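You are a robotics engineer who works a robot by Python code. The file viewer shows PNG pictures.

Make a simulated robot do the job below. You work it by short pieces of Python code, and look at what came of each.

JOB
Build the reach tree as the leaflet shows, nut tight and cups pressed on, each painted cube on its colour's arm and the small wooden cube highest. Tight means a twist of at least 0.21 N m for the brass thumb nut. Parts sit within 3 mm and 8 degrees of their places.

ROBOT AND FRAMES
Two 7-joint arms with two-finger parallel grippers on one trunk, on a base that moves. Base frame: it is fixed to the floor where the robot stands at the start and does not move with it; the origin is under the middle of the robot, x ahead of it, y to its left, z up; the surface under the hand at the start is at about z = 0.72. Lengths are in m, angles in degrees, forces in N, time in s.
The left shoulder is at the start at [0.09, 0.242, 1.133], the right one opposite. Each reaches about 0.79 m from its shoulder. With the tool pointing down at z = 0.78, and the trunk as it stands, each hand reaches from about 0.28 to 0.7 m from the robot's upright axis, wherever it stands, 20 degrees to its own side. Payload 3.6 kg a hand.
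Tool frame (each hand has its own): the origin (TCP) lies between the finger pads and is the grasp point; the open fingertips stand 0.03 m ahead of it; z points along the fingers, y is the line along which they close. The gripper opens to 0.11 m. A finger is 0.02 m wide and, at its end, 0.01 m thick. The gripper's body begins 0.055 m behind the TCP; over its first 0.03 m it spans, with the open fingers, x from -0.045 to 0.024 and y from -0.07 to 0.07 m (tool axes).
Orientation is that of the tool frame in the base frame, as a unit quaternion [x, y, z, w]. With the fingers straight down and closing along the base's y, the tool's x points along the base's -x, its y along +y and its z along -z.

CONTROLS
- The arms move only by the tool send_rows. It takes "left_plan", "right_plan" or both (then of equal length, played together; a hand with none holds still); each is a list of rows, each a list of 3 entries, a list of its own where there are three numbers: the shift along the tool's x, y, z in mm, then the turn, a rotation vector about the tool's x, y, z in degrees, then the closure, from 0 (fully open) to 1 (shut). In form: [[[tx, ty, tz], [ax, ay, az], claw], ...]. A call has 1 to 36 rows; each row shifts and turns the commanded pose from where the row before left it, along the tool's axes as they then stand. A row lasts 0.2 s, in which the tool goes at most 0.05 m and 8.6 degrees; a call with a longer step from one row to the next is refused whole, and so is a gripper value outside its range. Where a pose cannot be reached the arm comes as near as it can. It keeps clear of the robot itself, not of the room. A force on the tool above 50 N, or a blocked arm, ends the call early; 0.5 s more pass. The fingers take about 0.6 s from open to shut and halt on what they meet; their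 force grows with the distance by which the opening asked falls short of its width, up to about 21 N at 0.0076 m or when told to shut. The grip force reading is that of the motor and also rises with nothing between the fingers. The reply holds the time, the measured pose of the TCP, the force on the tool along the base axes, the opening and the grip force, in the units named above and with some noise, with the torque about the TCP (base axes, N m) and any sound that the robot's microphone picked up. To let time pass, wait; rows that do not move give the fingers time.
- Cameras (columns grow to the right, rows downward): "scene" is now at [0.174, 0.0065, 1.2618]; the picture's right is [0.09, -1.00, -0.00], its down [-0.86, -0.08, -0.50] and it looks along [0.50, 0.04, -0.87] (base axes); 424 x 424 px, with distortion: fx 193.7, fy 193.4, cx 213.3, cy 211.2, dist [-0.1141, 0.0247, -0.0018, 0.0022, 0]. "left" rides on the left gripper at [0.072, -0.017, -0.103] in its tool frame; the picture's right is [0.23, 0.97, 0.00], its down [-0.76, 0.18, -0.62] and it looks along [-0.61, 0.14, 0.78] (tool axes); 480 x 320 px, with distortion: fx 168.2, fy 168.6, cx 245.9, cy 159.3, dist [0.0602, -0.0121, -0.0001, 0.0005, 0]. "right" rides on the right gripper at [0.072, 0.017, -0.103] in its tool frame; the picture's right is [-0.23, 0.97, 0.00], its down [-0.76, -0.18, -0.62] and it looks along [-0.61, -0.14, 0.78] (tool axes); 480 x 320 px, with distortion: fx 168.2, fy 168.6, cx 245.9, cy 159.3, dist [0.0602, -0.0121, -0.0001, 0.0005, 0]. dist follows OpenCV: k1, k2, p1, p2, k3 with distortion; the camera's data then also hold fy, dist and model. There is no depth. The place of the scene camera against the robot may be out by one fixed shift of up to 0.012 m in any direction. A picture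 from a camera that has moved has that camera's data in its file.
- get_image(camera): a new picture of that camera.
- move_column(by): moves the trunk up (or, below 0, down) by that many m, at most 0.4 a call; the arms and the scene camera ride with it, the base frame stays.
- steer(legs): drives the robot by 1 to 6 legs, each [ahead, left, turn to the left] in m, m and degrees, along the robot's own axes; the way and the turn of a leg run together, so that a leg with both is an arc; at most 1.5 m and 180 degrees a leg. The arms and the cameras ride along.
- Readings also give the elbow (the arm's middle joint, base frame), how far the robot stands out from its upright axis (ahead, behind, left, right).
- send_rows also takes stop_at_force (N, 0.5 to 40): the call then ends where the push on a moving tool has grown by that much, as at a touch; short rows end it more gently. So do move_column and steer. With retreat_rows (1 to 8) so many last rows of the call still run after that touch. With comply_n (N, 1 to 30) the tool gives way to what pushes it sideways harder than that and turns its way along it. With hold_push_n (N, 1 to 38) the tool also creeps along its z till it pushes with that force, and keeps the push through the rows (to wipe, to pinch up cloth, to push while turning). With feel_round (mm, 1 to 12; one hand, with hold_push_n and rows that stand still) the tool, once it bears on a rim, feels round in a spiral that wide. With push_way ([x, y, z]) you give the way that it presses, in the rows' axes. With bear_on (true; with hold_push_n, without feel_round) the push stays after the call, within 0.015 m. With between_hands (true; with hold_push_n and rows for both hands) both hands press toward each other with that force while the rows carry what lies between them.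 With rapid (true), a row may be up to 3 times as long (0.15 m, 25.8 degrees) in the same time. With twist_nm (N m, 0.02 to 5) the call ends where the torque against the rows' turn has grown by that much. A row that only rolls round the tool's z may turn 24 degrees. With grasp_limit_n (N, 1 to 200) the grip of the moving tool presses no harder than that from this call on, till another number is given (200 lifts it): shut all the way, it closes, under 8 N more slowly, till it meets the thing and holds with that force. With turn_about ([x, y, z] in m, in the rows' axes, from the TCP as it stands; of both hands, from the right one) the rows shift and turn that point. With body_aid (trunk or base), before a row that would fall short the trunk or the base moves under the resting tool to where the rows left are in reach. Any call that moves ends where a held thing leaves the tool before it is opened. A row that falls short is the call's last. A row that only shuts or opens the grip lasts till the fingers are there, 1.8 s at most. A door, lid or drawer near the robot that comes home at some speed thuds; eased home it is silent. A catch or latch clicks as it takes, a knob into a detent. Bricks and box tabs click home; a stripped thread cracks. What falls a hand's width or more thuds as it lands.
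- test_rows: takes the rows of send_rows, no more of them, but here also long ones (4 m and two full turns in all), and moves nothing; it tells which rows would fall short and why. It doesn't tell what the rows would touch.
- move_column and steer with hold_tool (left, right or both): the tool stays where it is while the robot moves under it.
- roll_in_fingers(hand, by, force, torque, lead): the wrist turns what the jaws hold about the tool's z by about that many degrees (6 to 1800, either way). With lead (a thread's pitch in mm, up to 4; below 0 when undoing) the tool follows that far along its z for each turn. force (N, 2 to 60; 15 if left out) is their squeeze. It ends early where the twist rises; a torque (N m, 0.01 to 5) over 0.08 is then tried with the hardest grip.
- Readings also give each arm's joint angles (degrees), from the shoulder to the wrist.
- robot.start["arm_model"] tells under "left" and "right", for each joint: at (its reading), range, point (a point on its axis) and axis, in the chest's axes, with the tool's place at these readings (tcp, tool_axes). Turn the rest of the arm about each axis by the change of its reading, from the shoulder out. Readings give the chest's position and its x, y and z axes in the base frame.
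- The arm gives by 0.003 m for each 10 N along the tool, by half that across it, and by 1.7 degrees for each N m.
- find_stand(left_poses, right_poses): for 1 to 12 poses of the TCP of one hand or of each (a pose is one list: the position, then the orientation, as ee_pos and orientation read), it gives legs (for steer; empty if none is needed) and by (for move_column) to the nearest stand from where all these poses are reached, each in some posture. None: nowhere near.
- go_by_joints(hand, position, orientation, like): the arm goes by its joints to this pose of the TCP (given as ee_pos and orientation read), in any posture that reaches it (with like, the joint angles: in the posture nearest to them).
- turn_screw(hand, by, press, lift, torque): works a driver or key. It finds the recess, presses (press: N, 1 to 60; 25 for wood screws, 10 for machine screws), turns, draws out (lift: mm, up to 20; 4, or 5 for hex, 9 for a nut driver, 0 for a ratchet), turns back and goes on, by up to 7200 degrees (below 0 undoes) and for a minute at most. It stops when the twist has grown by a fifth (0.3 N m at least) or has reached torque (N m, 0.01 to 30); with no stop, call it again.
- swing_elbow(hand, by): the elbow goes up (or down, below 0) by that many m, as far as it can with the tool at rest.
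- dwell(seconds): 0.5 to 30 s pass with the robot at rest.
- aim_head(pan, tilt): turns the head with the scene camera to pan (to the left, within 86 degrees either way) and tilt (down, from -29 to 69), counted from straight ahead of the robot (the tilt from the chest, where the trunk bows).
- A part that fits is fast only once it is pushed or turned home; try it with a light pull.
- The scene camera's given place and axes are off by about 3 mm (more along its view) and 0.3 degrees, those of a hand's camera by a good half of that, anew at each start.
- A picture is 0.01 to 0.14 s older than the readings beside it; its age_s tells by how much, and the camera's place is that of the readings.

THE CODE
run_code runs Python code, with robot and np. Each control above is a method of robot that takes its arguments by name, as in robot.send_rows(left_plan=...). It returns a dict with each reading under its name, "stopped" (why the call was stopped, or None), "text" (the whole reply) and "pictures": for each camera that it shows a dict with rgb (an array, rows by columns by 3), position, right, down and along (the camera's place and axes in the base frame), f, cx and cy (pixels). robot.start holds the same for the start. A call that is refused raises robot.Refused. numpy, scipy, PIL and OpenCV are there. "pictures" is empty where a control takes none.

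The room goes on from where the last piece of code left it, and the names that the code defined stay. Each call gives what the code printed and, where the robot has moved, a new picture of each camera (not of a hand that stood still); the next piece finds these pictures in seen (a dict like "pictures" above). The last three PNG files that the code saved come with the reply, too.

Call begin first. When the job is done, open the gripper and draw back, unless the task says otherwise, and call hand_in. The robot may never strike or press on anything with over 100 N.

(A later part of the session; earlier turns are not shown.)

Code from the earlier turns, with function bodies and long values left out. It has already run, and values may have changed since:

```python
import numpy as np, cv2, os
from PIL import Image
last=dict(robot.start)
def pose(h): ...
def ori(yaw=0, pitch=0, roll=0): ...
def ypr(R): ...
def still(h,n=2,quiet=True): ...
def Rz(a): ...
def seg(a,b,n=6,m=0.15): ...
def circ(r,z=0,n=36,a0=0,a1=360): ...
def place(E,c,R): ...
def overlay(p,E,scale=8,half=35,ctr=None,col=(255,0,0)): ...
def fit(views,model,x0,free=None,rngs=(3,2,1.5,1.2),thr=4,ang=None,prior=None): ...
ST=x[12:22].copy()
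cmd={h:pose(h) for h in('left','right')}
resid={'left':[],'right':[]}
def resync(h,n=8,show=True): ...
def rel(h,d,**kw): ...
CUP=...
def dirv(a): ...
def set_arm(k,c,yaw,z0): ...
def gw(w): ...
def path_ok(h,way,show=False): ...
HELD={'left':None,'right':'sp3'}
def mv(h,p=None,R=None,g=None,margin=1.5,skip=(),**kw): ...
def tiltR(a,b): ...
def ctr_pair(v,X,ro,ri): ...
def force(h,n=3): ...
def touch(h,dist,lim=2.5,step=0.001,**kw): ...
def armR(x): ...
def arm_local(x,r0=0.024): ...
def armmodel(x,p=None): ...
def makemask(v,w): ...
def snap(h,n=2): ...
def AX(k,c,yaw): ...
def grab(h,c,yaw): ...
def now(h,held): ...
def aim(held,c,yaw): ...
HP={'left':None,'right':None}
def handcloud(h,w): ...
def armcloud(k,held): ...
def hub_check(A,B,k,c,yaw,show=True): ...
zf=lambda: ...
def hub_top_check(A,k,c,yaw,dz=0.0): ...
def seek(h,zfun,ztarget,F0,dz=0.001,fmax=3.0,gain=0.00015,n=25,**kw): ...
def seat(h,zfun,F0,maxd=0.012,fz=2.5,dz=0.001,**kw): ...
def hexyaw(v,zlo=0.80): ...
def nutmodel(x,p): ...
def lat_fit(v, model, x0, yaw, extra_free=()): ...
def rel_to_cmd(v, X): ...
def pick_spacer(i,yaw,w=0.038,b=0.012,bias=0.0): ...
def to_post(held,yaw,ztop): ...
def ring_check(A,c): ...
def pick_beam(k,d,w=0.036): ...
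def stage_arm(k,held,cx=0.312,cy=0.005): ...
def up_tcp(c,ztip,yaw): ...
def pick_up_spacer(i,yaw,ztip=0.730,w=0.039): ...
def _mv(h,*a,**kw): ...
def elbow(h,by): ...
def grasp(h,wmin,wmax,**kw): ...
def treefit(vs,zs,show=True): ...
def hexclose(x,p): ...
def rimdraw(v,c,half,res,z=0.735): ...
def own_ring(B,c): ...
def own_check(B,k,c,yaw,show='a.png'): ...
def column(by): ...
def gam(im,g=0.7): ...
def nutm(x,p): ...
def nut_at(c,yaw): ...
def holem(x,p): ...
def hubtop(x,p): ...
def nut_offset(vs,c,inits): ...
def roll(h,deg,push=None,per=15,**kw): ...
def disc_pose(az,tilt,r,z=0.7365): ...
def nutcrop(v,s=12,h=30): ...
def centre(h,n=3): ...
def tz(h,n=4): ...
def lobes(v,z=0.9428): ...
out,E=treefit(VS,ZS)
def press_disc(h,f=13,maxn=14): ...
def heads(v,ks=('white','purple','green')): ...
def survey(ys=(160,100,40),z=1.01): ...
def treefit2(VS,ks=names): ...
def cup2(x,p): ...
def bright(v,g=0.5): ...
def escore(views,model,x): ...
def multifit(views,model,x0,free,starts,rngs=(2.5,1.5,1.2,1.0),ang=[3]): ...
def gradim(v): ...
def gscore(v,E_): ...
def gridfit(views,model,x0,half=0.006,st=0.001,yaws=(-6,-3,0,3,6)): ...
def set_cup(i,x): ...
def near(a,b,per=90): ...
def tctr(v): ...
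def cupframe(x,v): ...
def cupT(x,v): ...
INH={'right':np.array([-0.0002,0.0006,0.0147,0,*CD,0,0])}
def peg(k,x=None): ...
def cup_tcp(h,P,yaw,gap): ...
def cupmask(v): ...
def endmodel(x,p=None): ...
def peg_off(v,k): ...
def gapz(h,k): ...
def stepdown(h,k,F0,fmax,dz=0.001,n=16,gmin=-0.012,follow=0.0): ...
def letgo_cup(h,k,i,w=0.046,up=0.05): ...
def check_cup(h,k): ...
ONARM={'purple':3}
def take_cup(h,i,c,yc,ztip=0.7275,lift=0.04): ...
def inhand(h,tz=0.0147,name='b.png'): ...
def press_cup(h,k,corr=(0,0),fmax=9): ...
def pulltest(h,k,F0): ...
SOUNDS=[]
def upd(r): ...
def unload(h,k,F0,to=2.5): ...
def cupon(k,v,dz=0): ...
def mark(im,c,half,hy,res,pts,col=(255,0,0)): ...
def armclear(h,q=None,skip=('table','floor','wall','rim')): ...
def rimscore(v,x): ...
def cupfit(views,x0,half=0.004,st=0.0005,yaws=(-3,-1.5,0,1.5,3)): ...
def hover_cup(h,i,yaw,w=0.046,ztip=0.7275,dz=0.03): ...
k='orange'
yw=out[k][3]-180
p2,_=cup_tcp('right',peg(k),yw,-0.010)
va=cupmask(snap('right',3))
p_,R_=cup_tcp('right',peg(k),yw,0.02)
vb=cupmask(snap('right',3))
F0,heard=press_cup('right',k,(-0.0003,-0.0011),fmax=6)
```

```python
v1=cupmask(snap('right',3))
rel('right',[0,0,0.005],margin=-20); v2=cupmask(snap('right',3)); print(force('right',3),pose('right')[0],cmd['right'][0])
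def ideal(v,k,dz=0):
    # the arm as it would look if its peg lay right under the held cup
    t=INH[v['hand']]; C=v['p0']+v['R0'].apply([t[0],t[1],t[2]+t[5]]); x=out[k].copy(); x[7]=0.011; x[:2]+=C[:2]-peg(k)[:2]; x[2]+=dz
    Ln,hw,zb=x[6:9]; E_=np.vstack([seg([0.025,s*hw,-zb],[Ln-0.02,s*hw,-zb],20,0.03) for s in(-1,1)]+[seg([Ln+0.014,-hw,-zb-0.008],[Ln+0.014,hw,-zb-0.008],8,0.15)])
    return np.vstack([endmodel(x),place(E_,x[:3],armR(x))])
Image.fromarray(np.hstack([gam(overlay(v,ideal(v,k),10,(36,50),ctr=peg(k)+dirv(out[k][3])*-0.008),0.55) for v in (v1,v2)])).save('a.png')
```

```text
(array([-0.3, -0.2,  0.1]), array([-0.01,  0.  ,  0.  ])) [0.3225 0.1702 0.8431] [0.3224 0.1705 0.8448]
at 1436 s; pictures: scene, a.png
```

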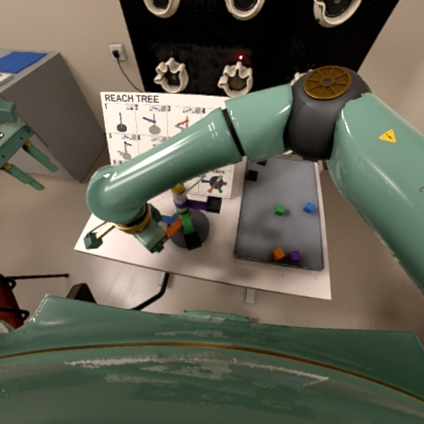

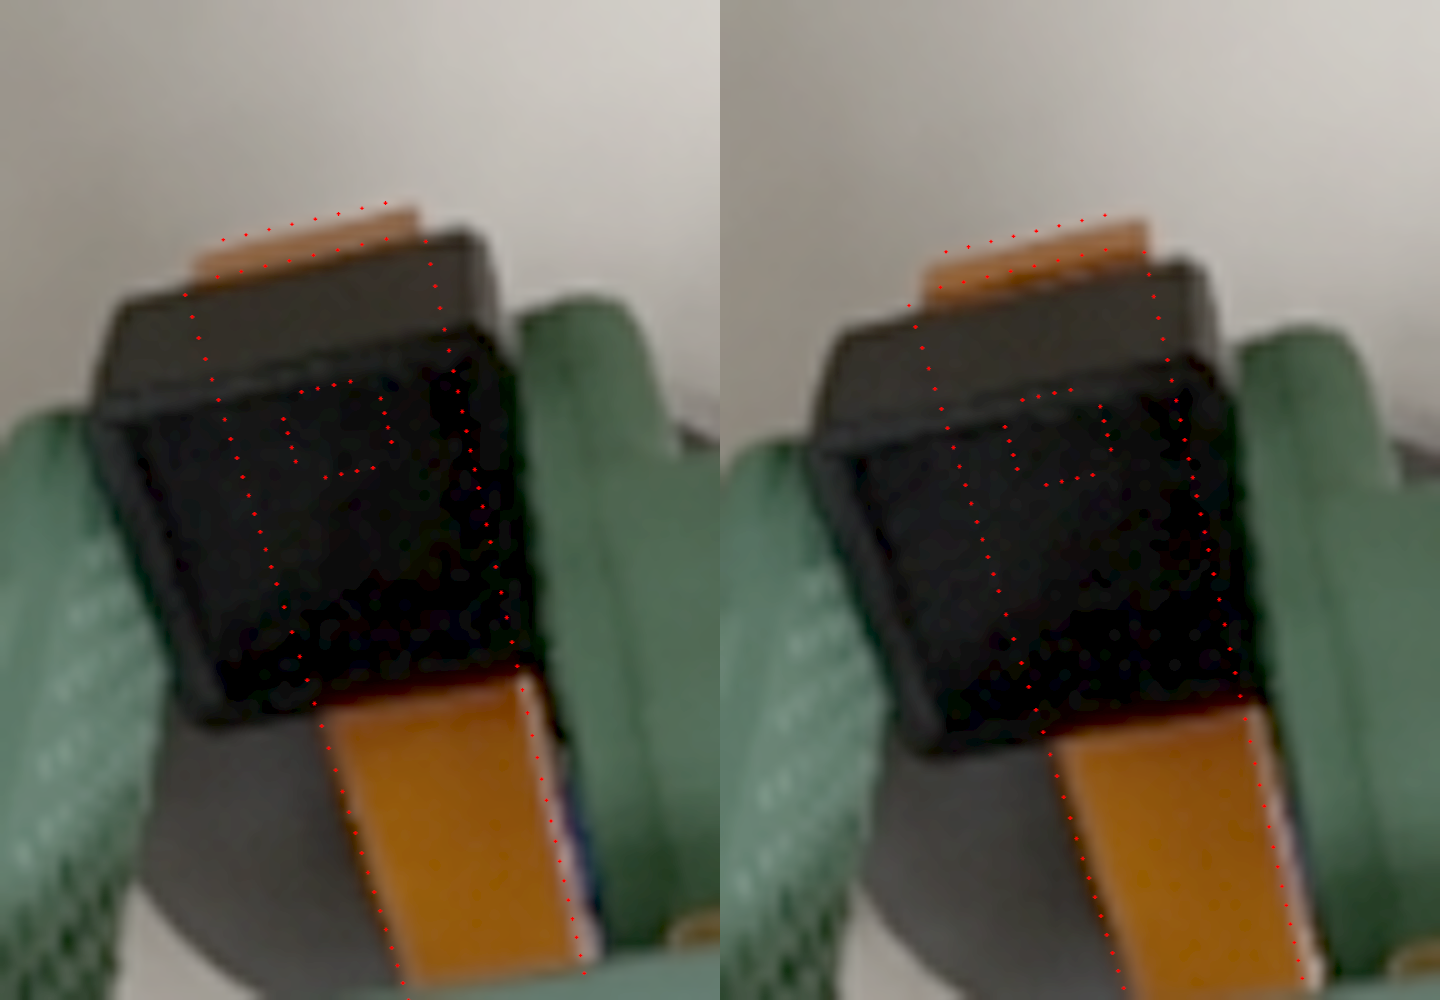

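```python
rel('right',cmd['right'][1].apply([-0.0007,0.0005,0]),margin=-20)
F0,T0=force('right',5); print(F0)
heard=stepdown('right',k,F0,4.5,follow=0.00015); print(heard)
```

```text
[ 1.1  0.6 -0.5]
4.0 0.8424 [ 0.8 -1.8  0.6] [ 0.01 -0.02 -0.02] 0.0333 []
3.0 0.8416 [ 0.4 -0.4  0.9] [ 0.01 -0.03 -0.01] 0.0333 []
2.0 0.8416 [ 2.8 -0.5  1.4] [0.1  0.07 0.01] 0.0333 []
1.0 0.8413 [ 0.5 -0.2  3.2] [ 0.05 -0.01 -0.02] 0.0333 []
0.0 0.841 [0.8 1.3 6.5] [ 0.11 -0.02 -0.03] 0.0333 []
[]
at 1445 s; pictures: scene, right
```

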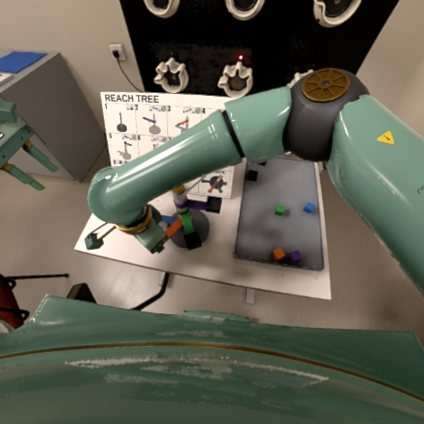

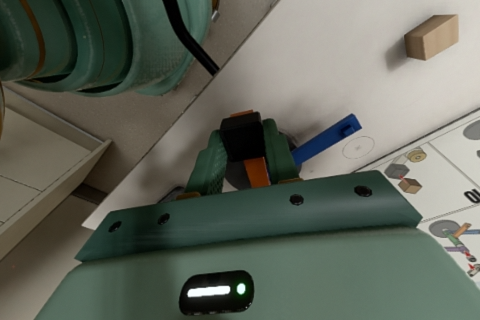

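```python
def probe(h,k,offs,F0,gtop=4.5,gtest=0.5):
    base=cmd[h][0].copy(); R=cmd[h][1]
    for o in offs:
        rel(h,[0,0,gtop*1e-3-gapz(h,k)],margin=-20,quiet=True)
        mv(h,np.r_[(base+R.apply([o[0]*1e-3,o[1]*1e-3,0]))[:2],cmd[h][0][2]],margin=-20,quiet=True)
        rel(h,[0,0,gtest*1e-3-gapz(h,k)],margin=-20,quiet=True,step=0.001); F,T=force(h,4); d=R.inv().apply(F-F0)*[1,1,-1]
        print(o,np.round(d,1),pose(h)[0])
        if d[2]<2.2: return True
    return False
F0=np.array([0.3,0.2,0.0])
ok=probe('right',k,[(1.6,0),(1.6,-1.0),(1.6,1.0),(2.6,0),(0.5,1.2),(0.5,-1.5),(-1,0)],F0)
if ok: print(stepdown('right',k,F0,6,follow=0.00015))
```

```text
(1.6, 0) [-0.3  1.   2.9] [0.3217 0.1714 0.8403]
(1.6, -1.0) [-1.6  0.4  3.3] [0.3204 0.171  0.8417]
(1.6, 1.0) [-0.4 -0.6 -0.4] [0.3222 0.1722 0.8392]
-0.5 0.8388 [-2.  -0.7  0.9] [-0.06 -0.06 -0.02] 0.0333 []
-1.5 0.8376 [ 0.9 -0.1 -0.4] [-0.02  0.01  0.02] 0.0333 []
-2.5 0.8371 [ 0.6  0.5 -0.4] [0.01 0.   0.01] 0.0333 []
-3.5 0.8348 [2.  1.8 0.6] [0.08 0.03 0.01] 0.0333 []
-4.5 0.8348 [-0.6  1.3  1.5] [ 0.08 -0.03  0.04] 0.0333 []
  **  1460.1 heard: snap
   >> heard: snap
-5.5 0.8348 [-1.2  1.6  5.2] [0.16 0.03 0.04] 0.0333 ['heard: snap']
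-6.5 0.8348 [-1.2 -2.1  6.8] [0.17 0.01 0.  ] 0.0333 []
['heard: snap']
at 1462 s; pictures: scene, right
```

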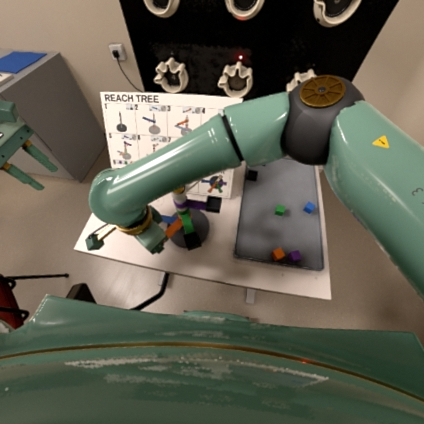

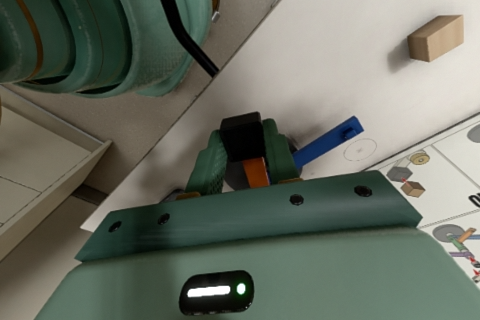

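```python
unload('right',k,F0)
letgo_cup('right',k,2); ONARM[k]=2; v=check_cup('right',k)
mv('right',np.r_[cmd['right'][0][:2],1.0]); mv('right',[0.34,0.03,1.0],ori(10,0)); mv('right',[0.48,-0.12,0.98],ori(70,0)); print(SOUNDS)
mv('right',[0.60,-0.10,0.84],ori(81,0))
p_,R_=up_tcp(CUP[1],0.7275,81); print(path_ok('right',[(p_,R_)],True))
```

```text
-6.5 [-0.9 -2.6  6.8] | -5.6 [-0.1 -1.7  6.5] | -4.7 [-0.1 -1.7  2.6] | -4.3 [-2.1 -2.7  4.1] | -3.9 [-0.9 -3.3  1.3] | 
cup-peg [ 0.3 -1. ] yaw -0.1 0.27 0.83
[(1358.6, 'heard: snap'), (1460.1, 'heard: snap')]
True
at 1476 s; pictures: scene, right, a.png
```

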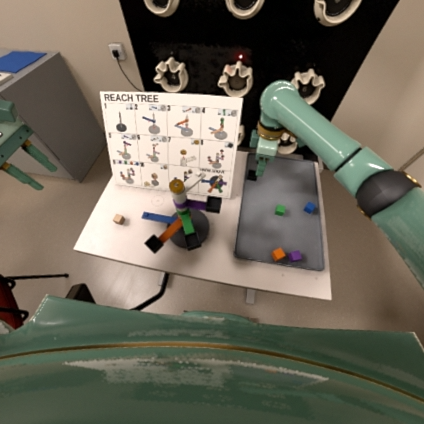

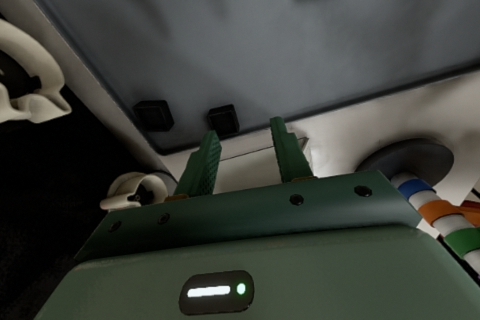

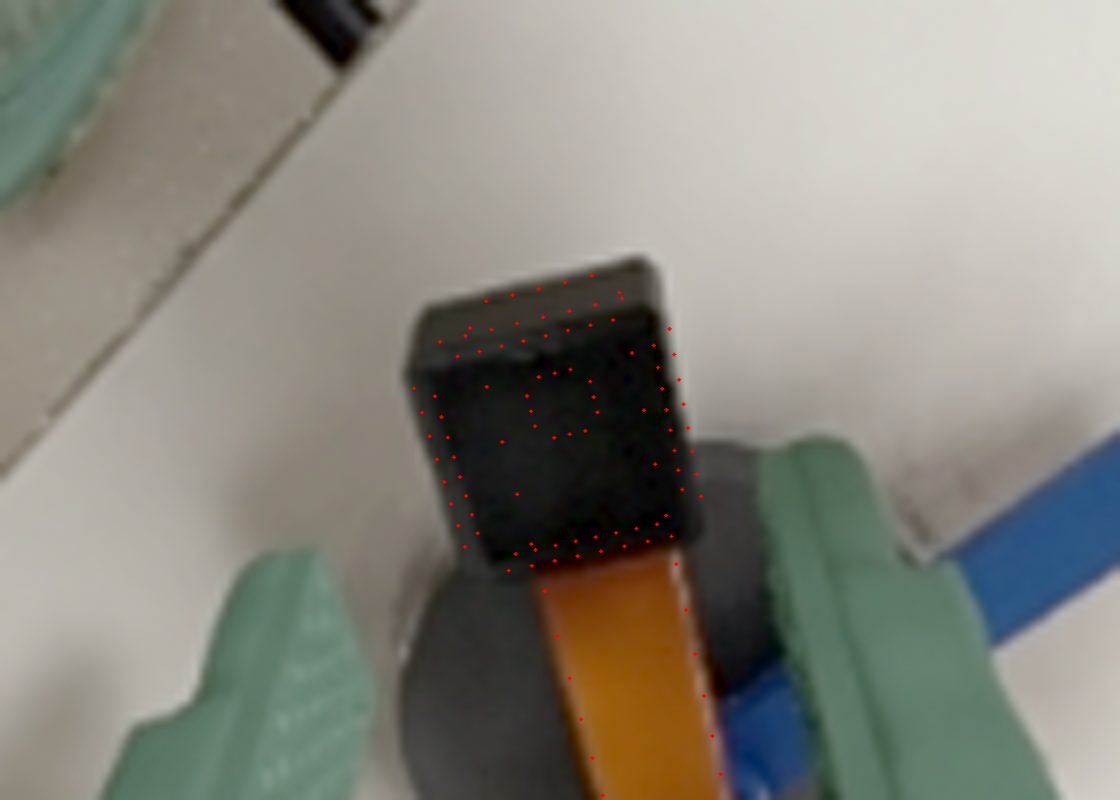

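```python
c,yc=hover_cup('right',1,81); print(armclear('right'),last['right_joint angles'])
```

```text
yaw 81.0 [(3.7, 'fing', 'floor'), (6.5, 'fing', 'cup1'), (7.0, 'fing', 'table'), (10.0, 'fing', 'rim')]
resync right 8 [-0.2 -0.5 -1. ] [-0.12  0.16  0.04]
[ 0.6326 -0.0868  0.7425 -8.625   0.0333  0.0185  0.0287] 10.81 cmd frame [ 0.6312 -0.0865  0.743 ]
[(24, 'leaflet'), (154, 'cup3')] [75.6, 1.3, -59.7, 40.2, 84.9, -106.0, -14.8]
at 1479 s; pictures: scene, right, a.png
```

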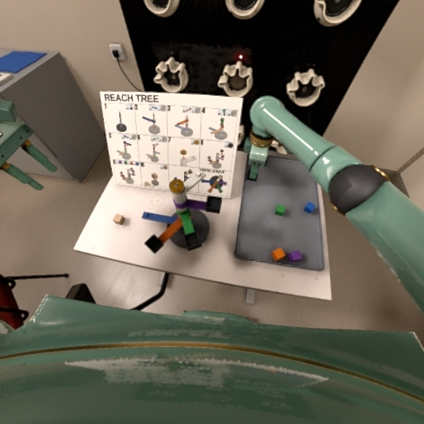

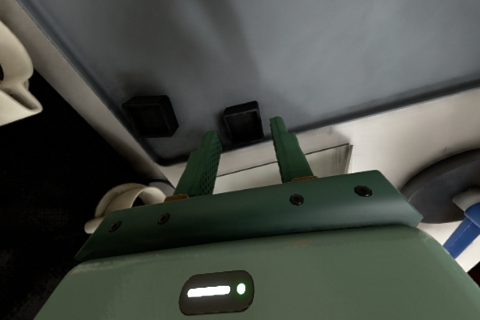

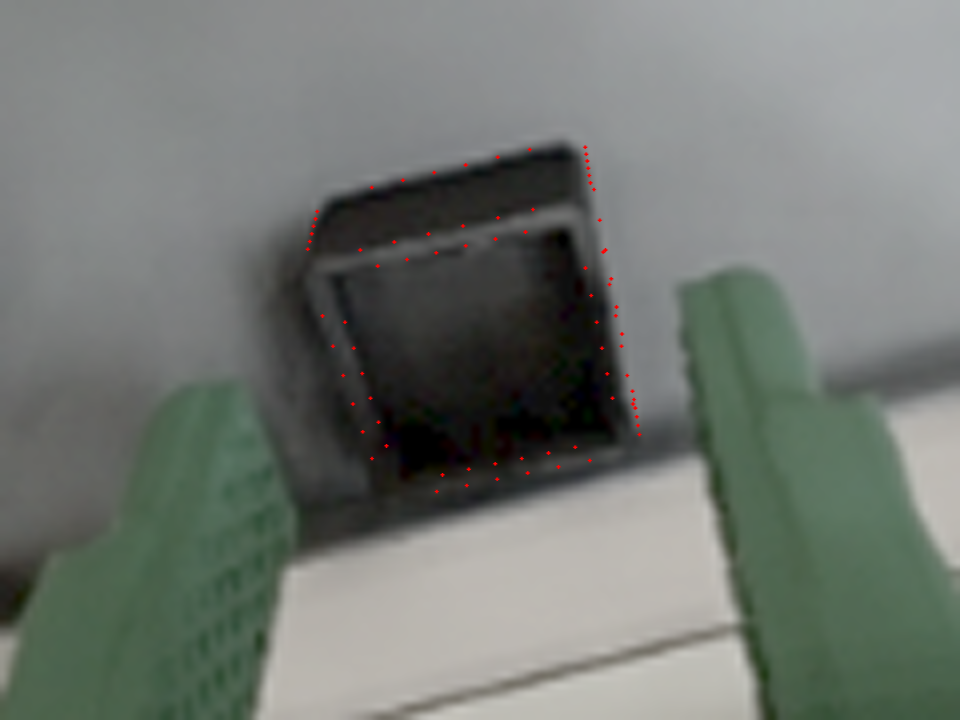

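```python
take_cup('right',1,c+[0.0006,0,0],yc,lift=0.05)
mv('right',[0.56,-0.15,0.86],ori(90,0)); inhand('right')
k='white'; yw=out[k][3]-180
p_,R_=cup_tcp('right',peg(k),yw,0.062)
mv('right',[0.48,-0.10,1.02],ori(120,0)); mv('right',p_,R_); still('right',2); resync('right',3); mv('right',p_,R_)
va=cupmask(snap('right',3)); print(last['right_joint angles'],resid['right'][-1][:3],armclear('right')); peg_off(va,k)
p_,R_=cup_tcp('right',peg(k),yw,0.02); mv('right',p_,R_,step=0.015)
vb=cupmask(snap('right',3)); print(last['right_joint angles'],resid['right'][-1][:3],armclear('right')); peg_off(vb,k)
Image.fromarray(np.hstack([gam(overlay(v,ideal(v,k),10,(36,50),ctr=peg(k)+dirv(out[k][3])*-0.008),0.9) for v in (va,vb)])).save('a.png')
```

```text
right t 1481.9 p [ 0.6315 -0.0856  0.7562] yaw/tilt [81.6 -0.1 -0.4] F [-0.5, -0.3, 0.6] T [0.01, 0.01, 0.01] w 0.0337 gf 21.3 stop None
   err [-0.3  0.9 -1.3] [-0.1 -0.4  0.2]
(array([ 0.7,  0.2, -0.1]), array([ 0.  ,  0.02, -0.01]))
0.0337
in hand [ 1.5  0.4 14.7] 0.26 0.99 free [ 2.1  0.7 13.7] -0.4 0.23
resync right 3 [ 1.   1.1 -1.3] [-0.22 -0.08 -0.01]
[98.3, -3.3, -71.5, 80.9, 135.9, -137.6, -10.4] [0.0012 0.0003 0.    ] [(205, 'nut'), (209, 'post')]
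peg vs cup (tool mm) [-0.2  0.9 62.4] hw 11.1 0.12 0.66 cmd [0.4657 0.0713 0.9205]
[91.0, -3.0, -71.1, 82.7, 128.6, -137.1, -11.5] [-0.0005 -0.0015  0.0011] [(164, 'nut'), (168, 'post')]
peg vs cup (tool mm) [-0.1 -0.4 20.8] hw 10.4 0.36 0.23 cmd [0.4665 0.0723 0.92  ]
at 1493 s; pictures: scene, right, b.png, a.png
```

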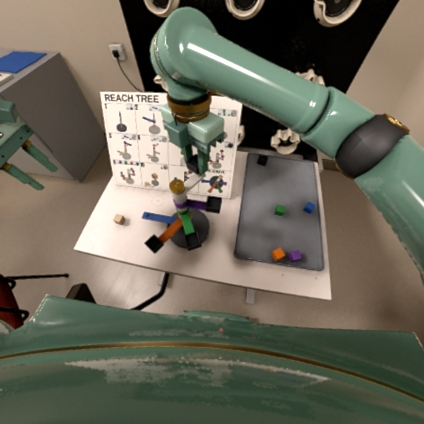

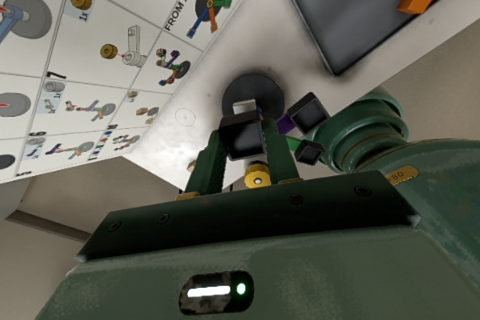

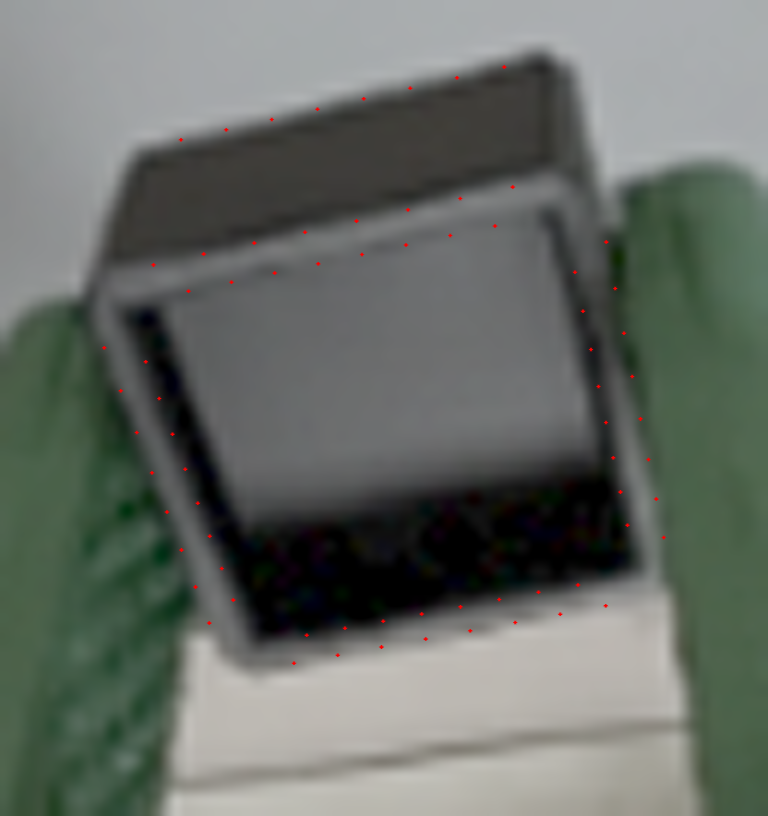

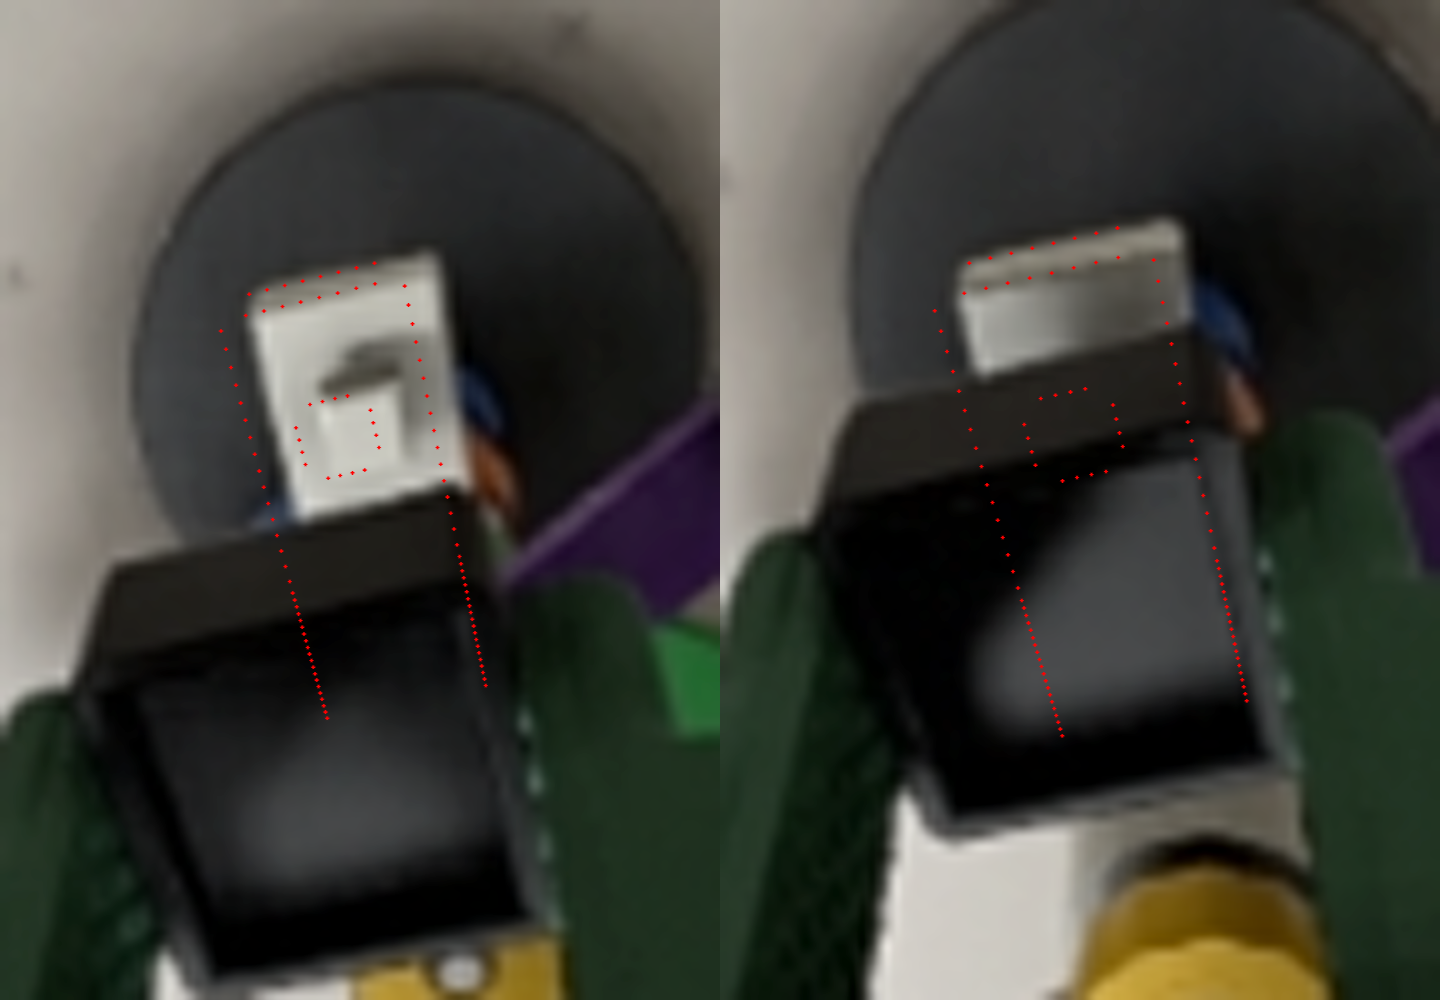

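```python
mv('right',np.r_[cmd['right'][0][:2],1.0]); mv('right',[0.48,-0.10,1.0],ori(120,0)); mv('right',[0.52,-0.17,0.84],ori(90,0))
vh=bright(snap('right',4)); vh['mask']=None; print(last['right_gripper_width'])
res=[]
for yw_ in (-3,-1.5,0,1.5,3):
    for dy in (-0.0007,0,0.0007):
        x=INH['right'].copy(); x[3]=yw_; x[1]+=dy
        x,e,g=fit([vh],cupT,x,[0,1,3],rngs=(1,1),ang=[3,7,8]); res.append((gscore(vh,cupT(x,vh)),e,x))
res.sort(key=lambda t:-t[0]); print([(round(a,2),round(b,2),np.round(x[:4],4)) for a,b,x in res[:4]])
xt=res[0][2]; x2,e,g=fit([vh],cupT,xt,[0,1,3,7,8],rngs=(1,1),ang=[3,7,8]); print(np.round(x2,4),e)
Image.fromarray(np.hstack([overlay(vh,cupT(x,vh),12,(32,34),ctr=tctr(vh)) for x in (xt,x2)])).save('b.png')
```

```text
0.0335
[(np.float64(5.45), 0.29, array([ 0.0014,  0.0002,  0.0147, -1.4782])), (np.float64(5.45), 0.25, array([ 0.0015,  0.0003,  0.0147, -1.0371])), (np.float64(5.44), 0.26, array([ 0.0015,  0.0003,  0.0147, -0.5983])), (np.float64(5.44), 0.27, array([ 0.0015,  0.0004,  0.0147, -0.5526]))]
[ 0.0016  0.0001  0.0147 -1.7931  0.0333  0.0185  0.0287 -0.9144 -3.1574] 0.2511871944215999
at 1497 s; pictures: scene, right, b.png
```

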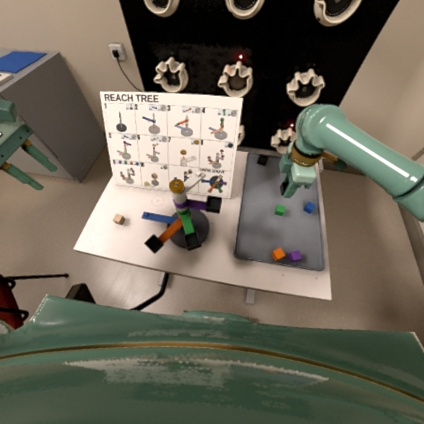

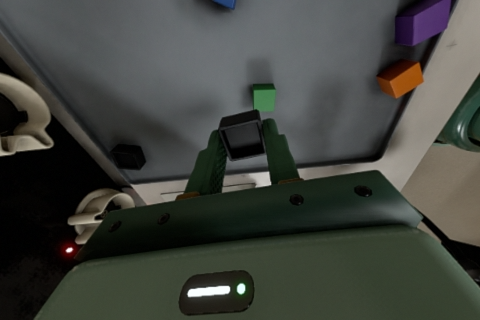

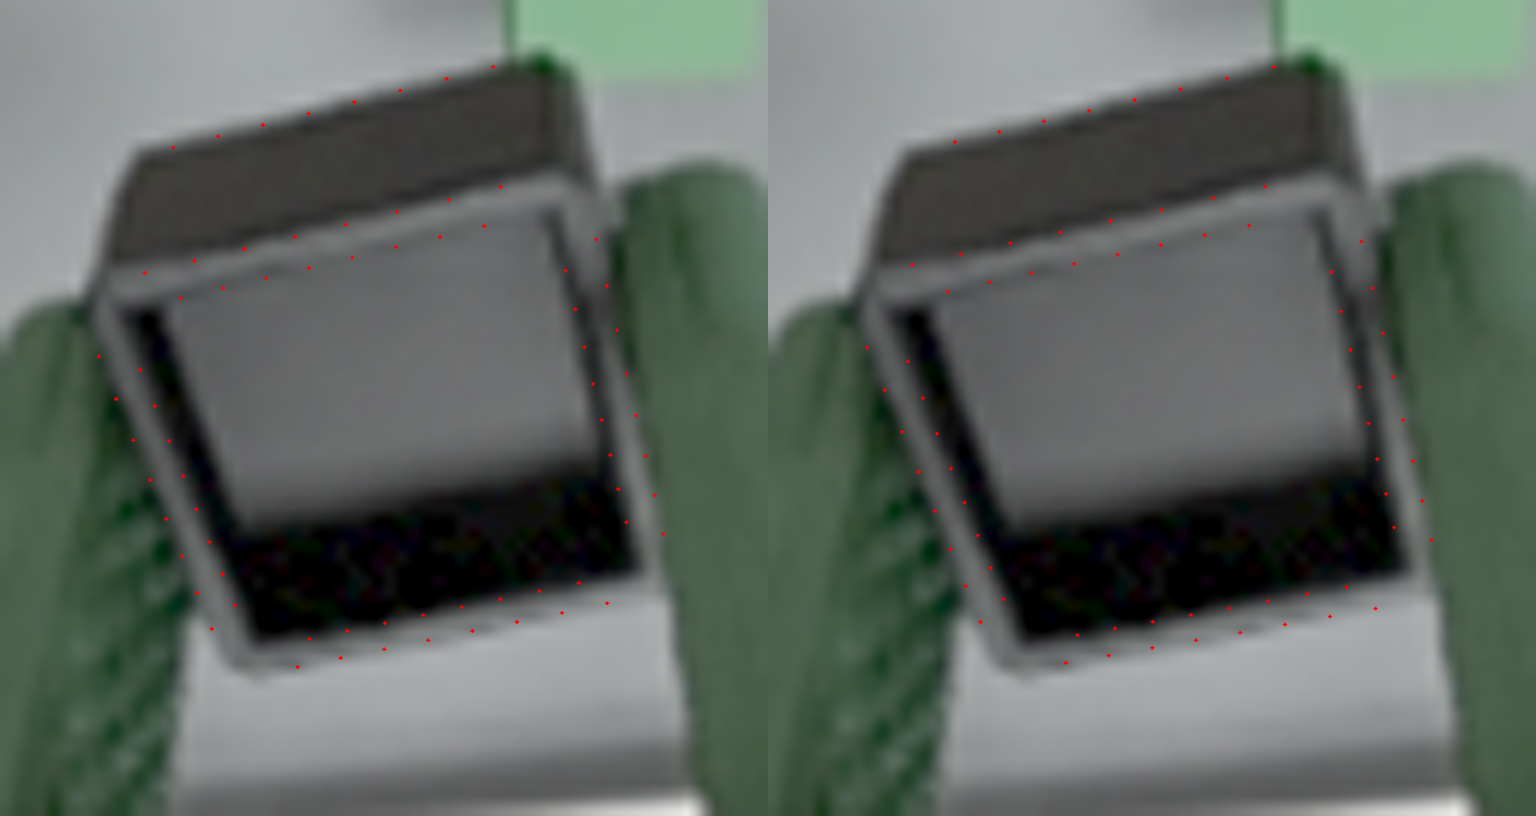

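```python
def set_down(h,xy,yaw,zfloor=0.724):
    t=INH[h]; R=ori(yaw,0); p=np.r_[xy,zfloor]-R.apply([t[0],t[1],t[2]+t[5]])
    mv(h,p+[0,0,0.03],R); mv(h,p+[0,0,0.005],R,step=0.01); touch(h,0.010,lim=2.5); print(pose(h)[0],p)
set_down('right',(0.57,-0.17),90)
mv('right',g=gw(0.044),hold=2,margin=-20); HELD['right']=None; HP['right']=None
CUP[1][:4]=[0.57,-0.17,0.7425,0]; set_cup(1,CUP[1])
rel('right',[0,0,0.03],margin=-10)
c,yc=hover_cup('right',1,90)
take_cup('right',1,c+cmd['right'][1].apply([0,-0.0005,0]),yc,lift=0.05); inhand('right')
```

```text
right t 1501.4 p [ 0.5701 -0.1678  0.7567] yaw/tilt [90.2 -0.  -0.2] F [-0.2, 0.2, 0.9] T [-0.03, 0.03, 0.01] w 0.0335 gf 20.4 stop stopped in row 9 (right hand): the force on the tool changed by as much as was asked; the commanded pose now lies on the row's line, as far along as the tool got
   err [-0.3  0.7  0. ] [-0.  -0.2  0.2]
touch True [-0.3  0.4  1. ] [-0.03 -0.03 -0.01]
[ 0.5701 -0.1677  0.7567] [ 0.5704 -0.1685  0.7572]
yaw 90.0 [(3.7, 'fing', 'floor'), (6.5, 'fing', 'cup1'), (7.0, 'fing', 'table'), (17.3, 'fing', 'cube_green')]
resync right 8 [-0.9 -0.5  0.4] [ 0.05 -0.1   0.03]
[ 0.5695 -0.1703  0.7425  0.75    0.0333  0.0185  0.0287] 12.1 cmd frame [ 0.5686 -0.17    0.7417]
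right t 1509.6 p [ 0.5702 -0.1701  0.7573] yaw/tilt [90.8  0.1  0.1] F [1.3, 0.6, 0.2] T [-0.05, -0.03, 0.03] w 0.0334 gf 21.0 stop None
   err [ 1.1 -0.1 -0.2] [0.1 0.1 0.1]
(array([ 0.4, -0.4, -0.5]), array([0.  , 0.  , 0.03]))
0.0334
in hand [-0.3  0.2 14.7] 0.25 0.96 free [ 0.2  0.5 13.6] 0.1 0.24
at 1513 s; pictures: scene, right, a.png, b.png
```

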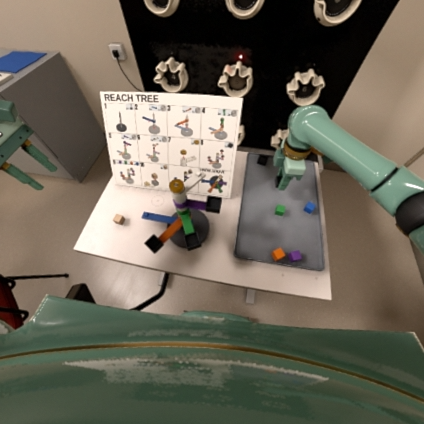

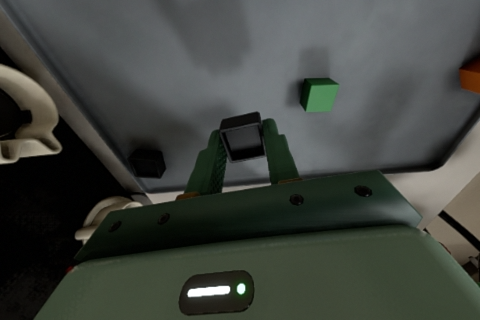

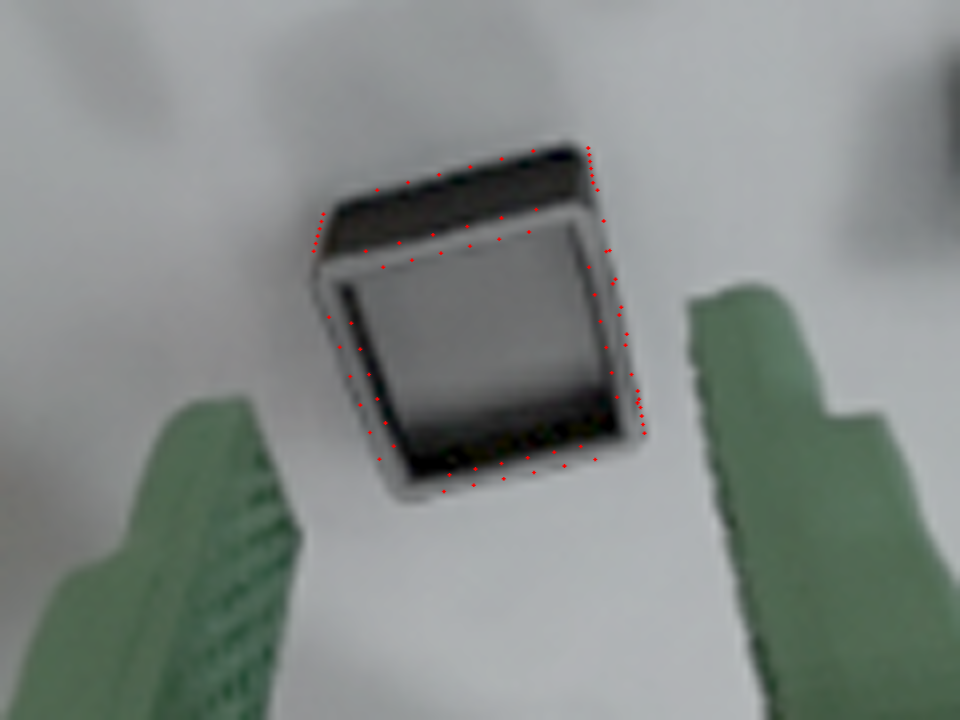

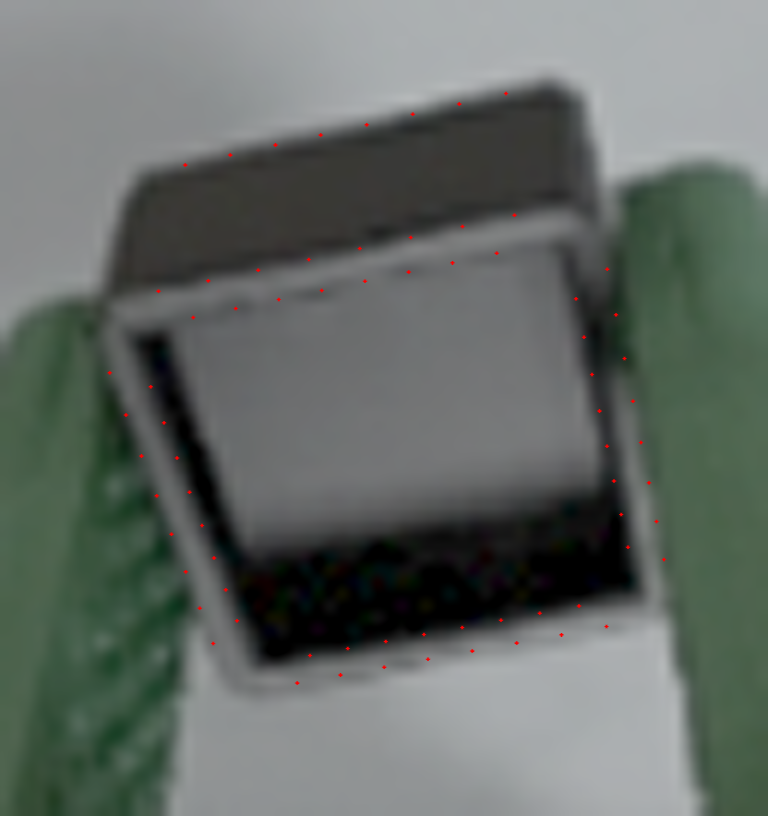

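```python
def refit_yaw(vs,k,ds=np.arange(-5,5.1,0.25)):
    sc=[]
    for d in ds:
        x=out[k].copy(); x[7]=0.011; x[3]+=d; sc.append(sum(gscore(v,endmodel(x)) for v in vs))
    d=ds[int(np.argmax(sc))]; out[k][3]+=d; set_arm(k,out[k][:2],out[k][3],out[k][2]-0.0205); print(k,'yaw',round(out[k][3],2),'by',d)
refit_yaw([va,vb],k); INH['right'][1]=0.0005
def peg_off(v,k):
    x0=out[k].copy(); x0[7]=0.011; t=INH[v['hand']]; best=[]
    for a in np.arange(-0.003,0.0031,0.00025):
        for b in np.arange(-0.004,0.0041,0.00025):
            x=x0.copy(); x[:3]+=Rz(x0[3])@np.array([a,b,0]); Ln,hw,zb=x[6:9]
            E_=np.vstack([endmodel(x),place(seg([Ln+0.014,-hw,-zb-0.008],[Ln+0.014,hw,-zb-0.008],8,0.15),x[:3],armR(x))]); best.append((gscore(v,E_),a,b))
    best.sort(reverse=True); _,a,b=np.mean(best[:3],0); x=x0.copy(); x[:3]+=Rz(x0[3])@np.array([a,b,0]); P=peg(k,x)
    q=v['R0'].inv().apply(P-v['p0'])-[t[0],t[1],t[2]+t[5]]
    print('peg vs cup (tool mm)',np.round(q*1000,1),'cmd',np.round(rel_to_cmd(v,P),4)); return q,x
yw=out[k][3]-180
p_,R_=cup_tcp('right',peg(k),yw,0.062)
mv('right',[0.50,-0.13,0.95]); mv('right',[0.48,-0.10,1.02],ori(120,0)); mv('right',p_,R_); still('right',2); resync('right',3); mv('right',p_,R_)
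va=cupmask(snap('right',3)); peg_off(va,k)
p_,R_=cup_tcp('right',peg(k),yw,0.015); mv('right',p_,R_,step=0.015)
vb=cupmask(snap('right',3)); peg_off(vb,k)
Image.fromarray(np.hstack([gam(overlay(v,ideal(v,k),10,(36,50),ctr=peg(k)+dirv(out[k][3])*-0.008),0.9) for v in (va,vb)])).save('a.png')
```

```text
white yaw 323.5 by -1.75
resync right 3 [ 1.6 -1.   0.3] [ 0.1   0.   -0.02]
peg vs cup (tool mm) [ 0.7  1.3 62.2] cmd [0.465  0.0688 0.9206]
peg vs cup (tool mm) [ 2.   2.8 16. ] cmd [0.4652 0.0668 0.9198]
at 1521 s; pictures: scene, right, a.png
```

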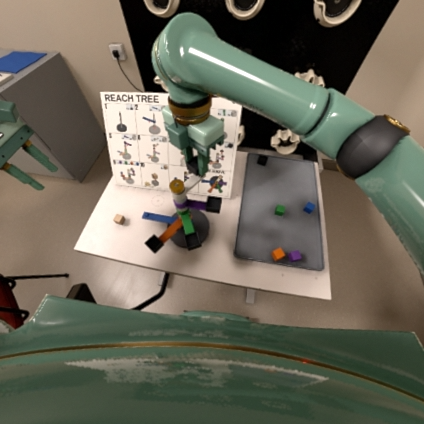

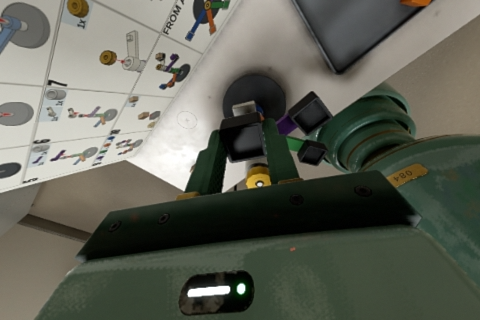

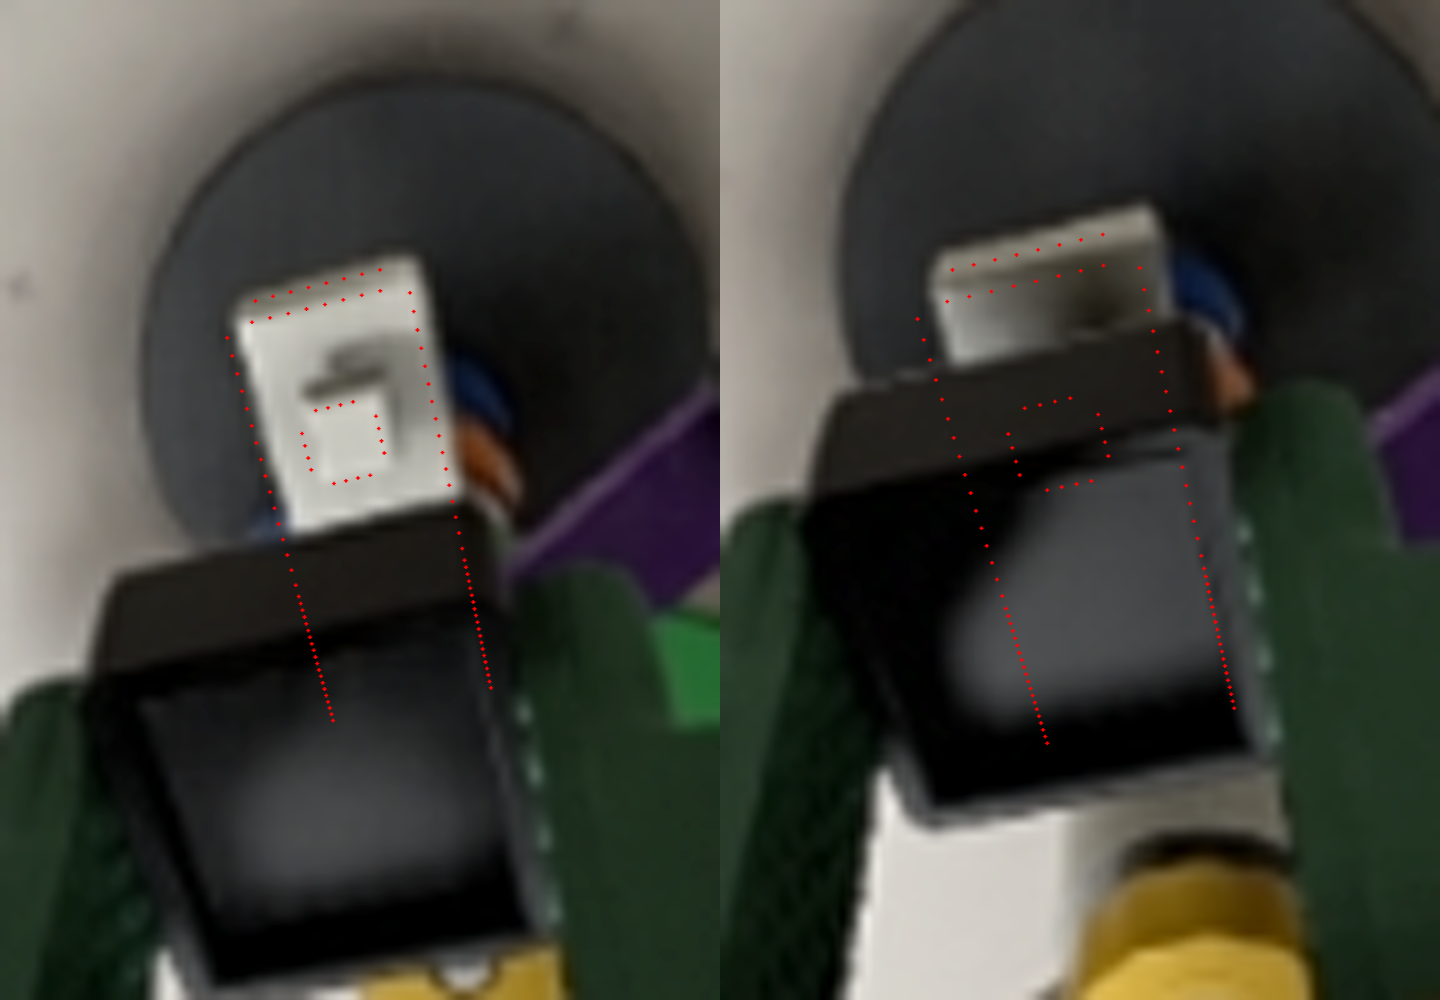

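```python
print(pose('right')[0],cmd['right'][0],ypr(pose('right')[1]))
rel('right',cmd['right'][1].apply([0.0016,0.0026,0])+[0,0,-0.005],margin=-10)
vb=cupmask(snap('right',3)); peg_off(vb,k); print(pose('right')[0],cmd['right'][0],vb['p0'])
Ec=np.vstack([place(circ(0.065,0,60),np.r_[ST[:2],0.736],0),place(circ(0.0158,0,30),np.r_[ST[:2],0.9428],0)])
Image.fromarray(gam(overlay(vb,np.vstack([ideal(vb,k),Ec]),8,(60,66),ctr=peg(k)+dirv(out[k][3])*-0.008),0.9)).save('a.png')
```

```text
[0.4653 0.0724 0.9708] [0.4658 0.0705 0.9691] [143.2754   0.1083  -0.3263]
peg vs cup (tool mm) [ 0.6 -0.2 11.5] cmd [0.4656 0.0671 0.9193]
[0.4637 0.0686 0.9653] [0.4655 0.0675 0.9641] [0.4653 0.0685 0.9656]
at 1522 s; pictures: scene, right, a.png
```

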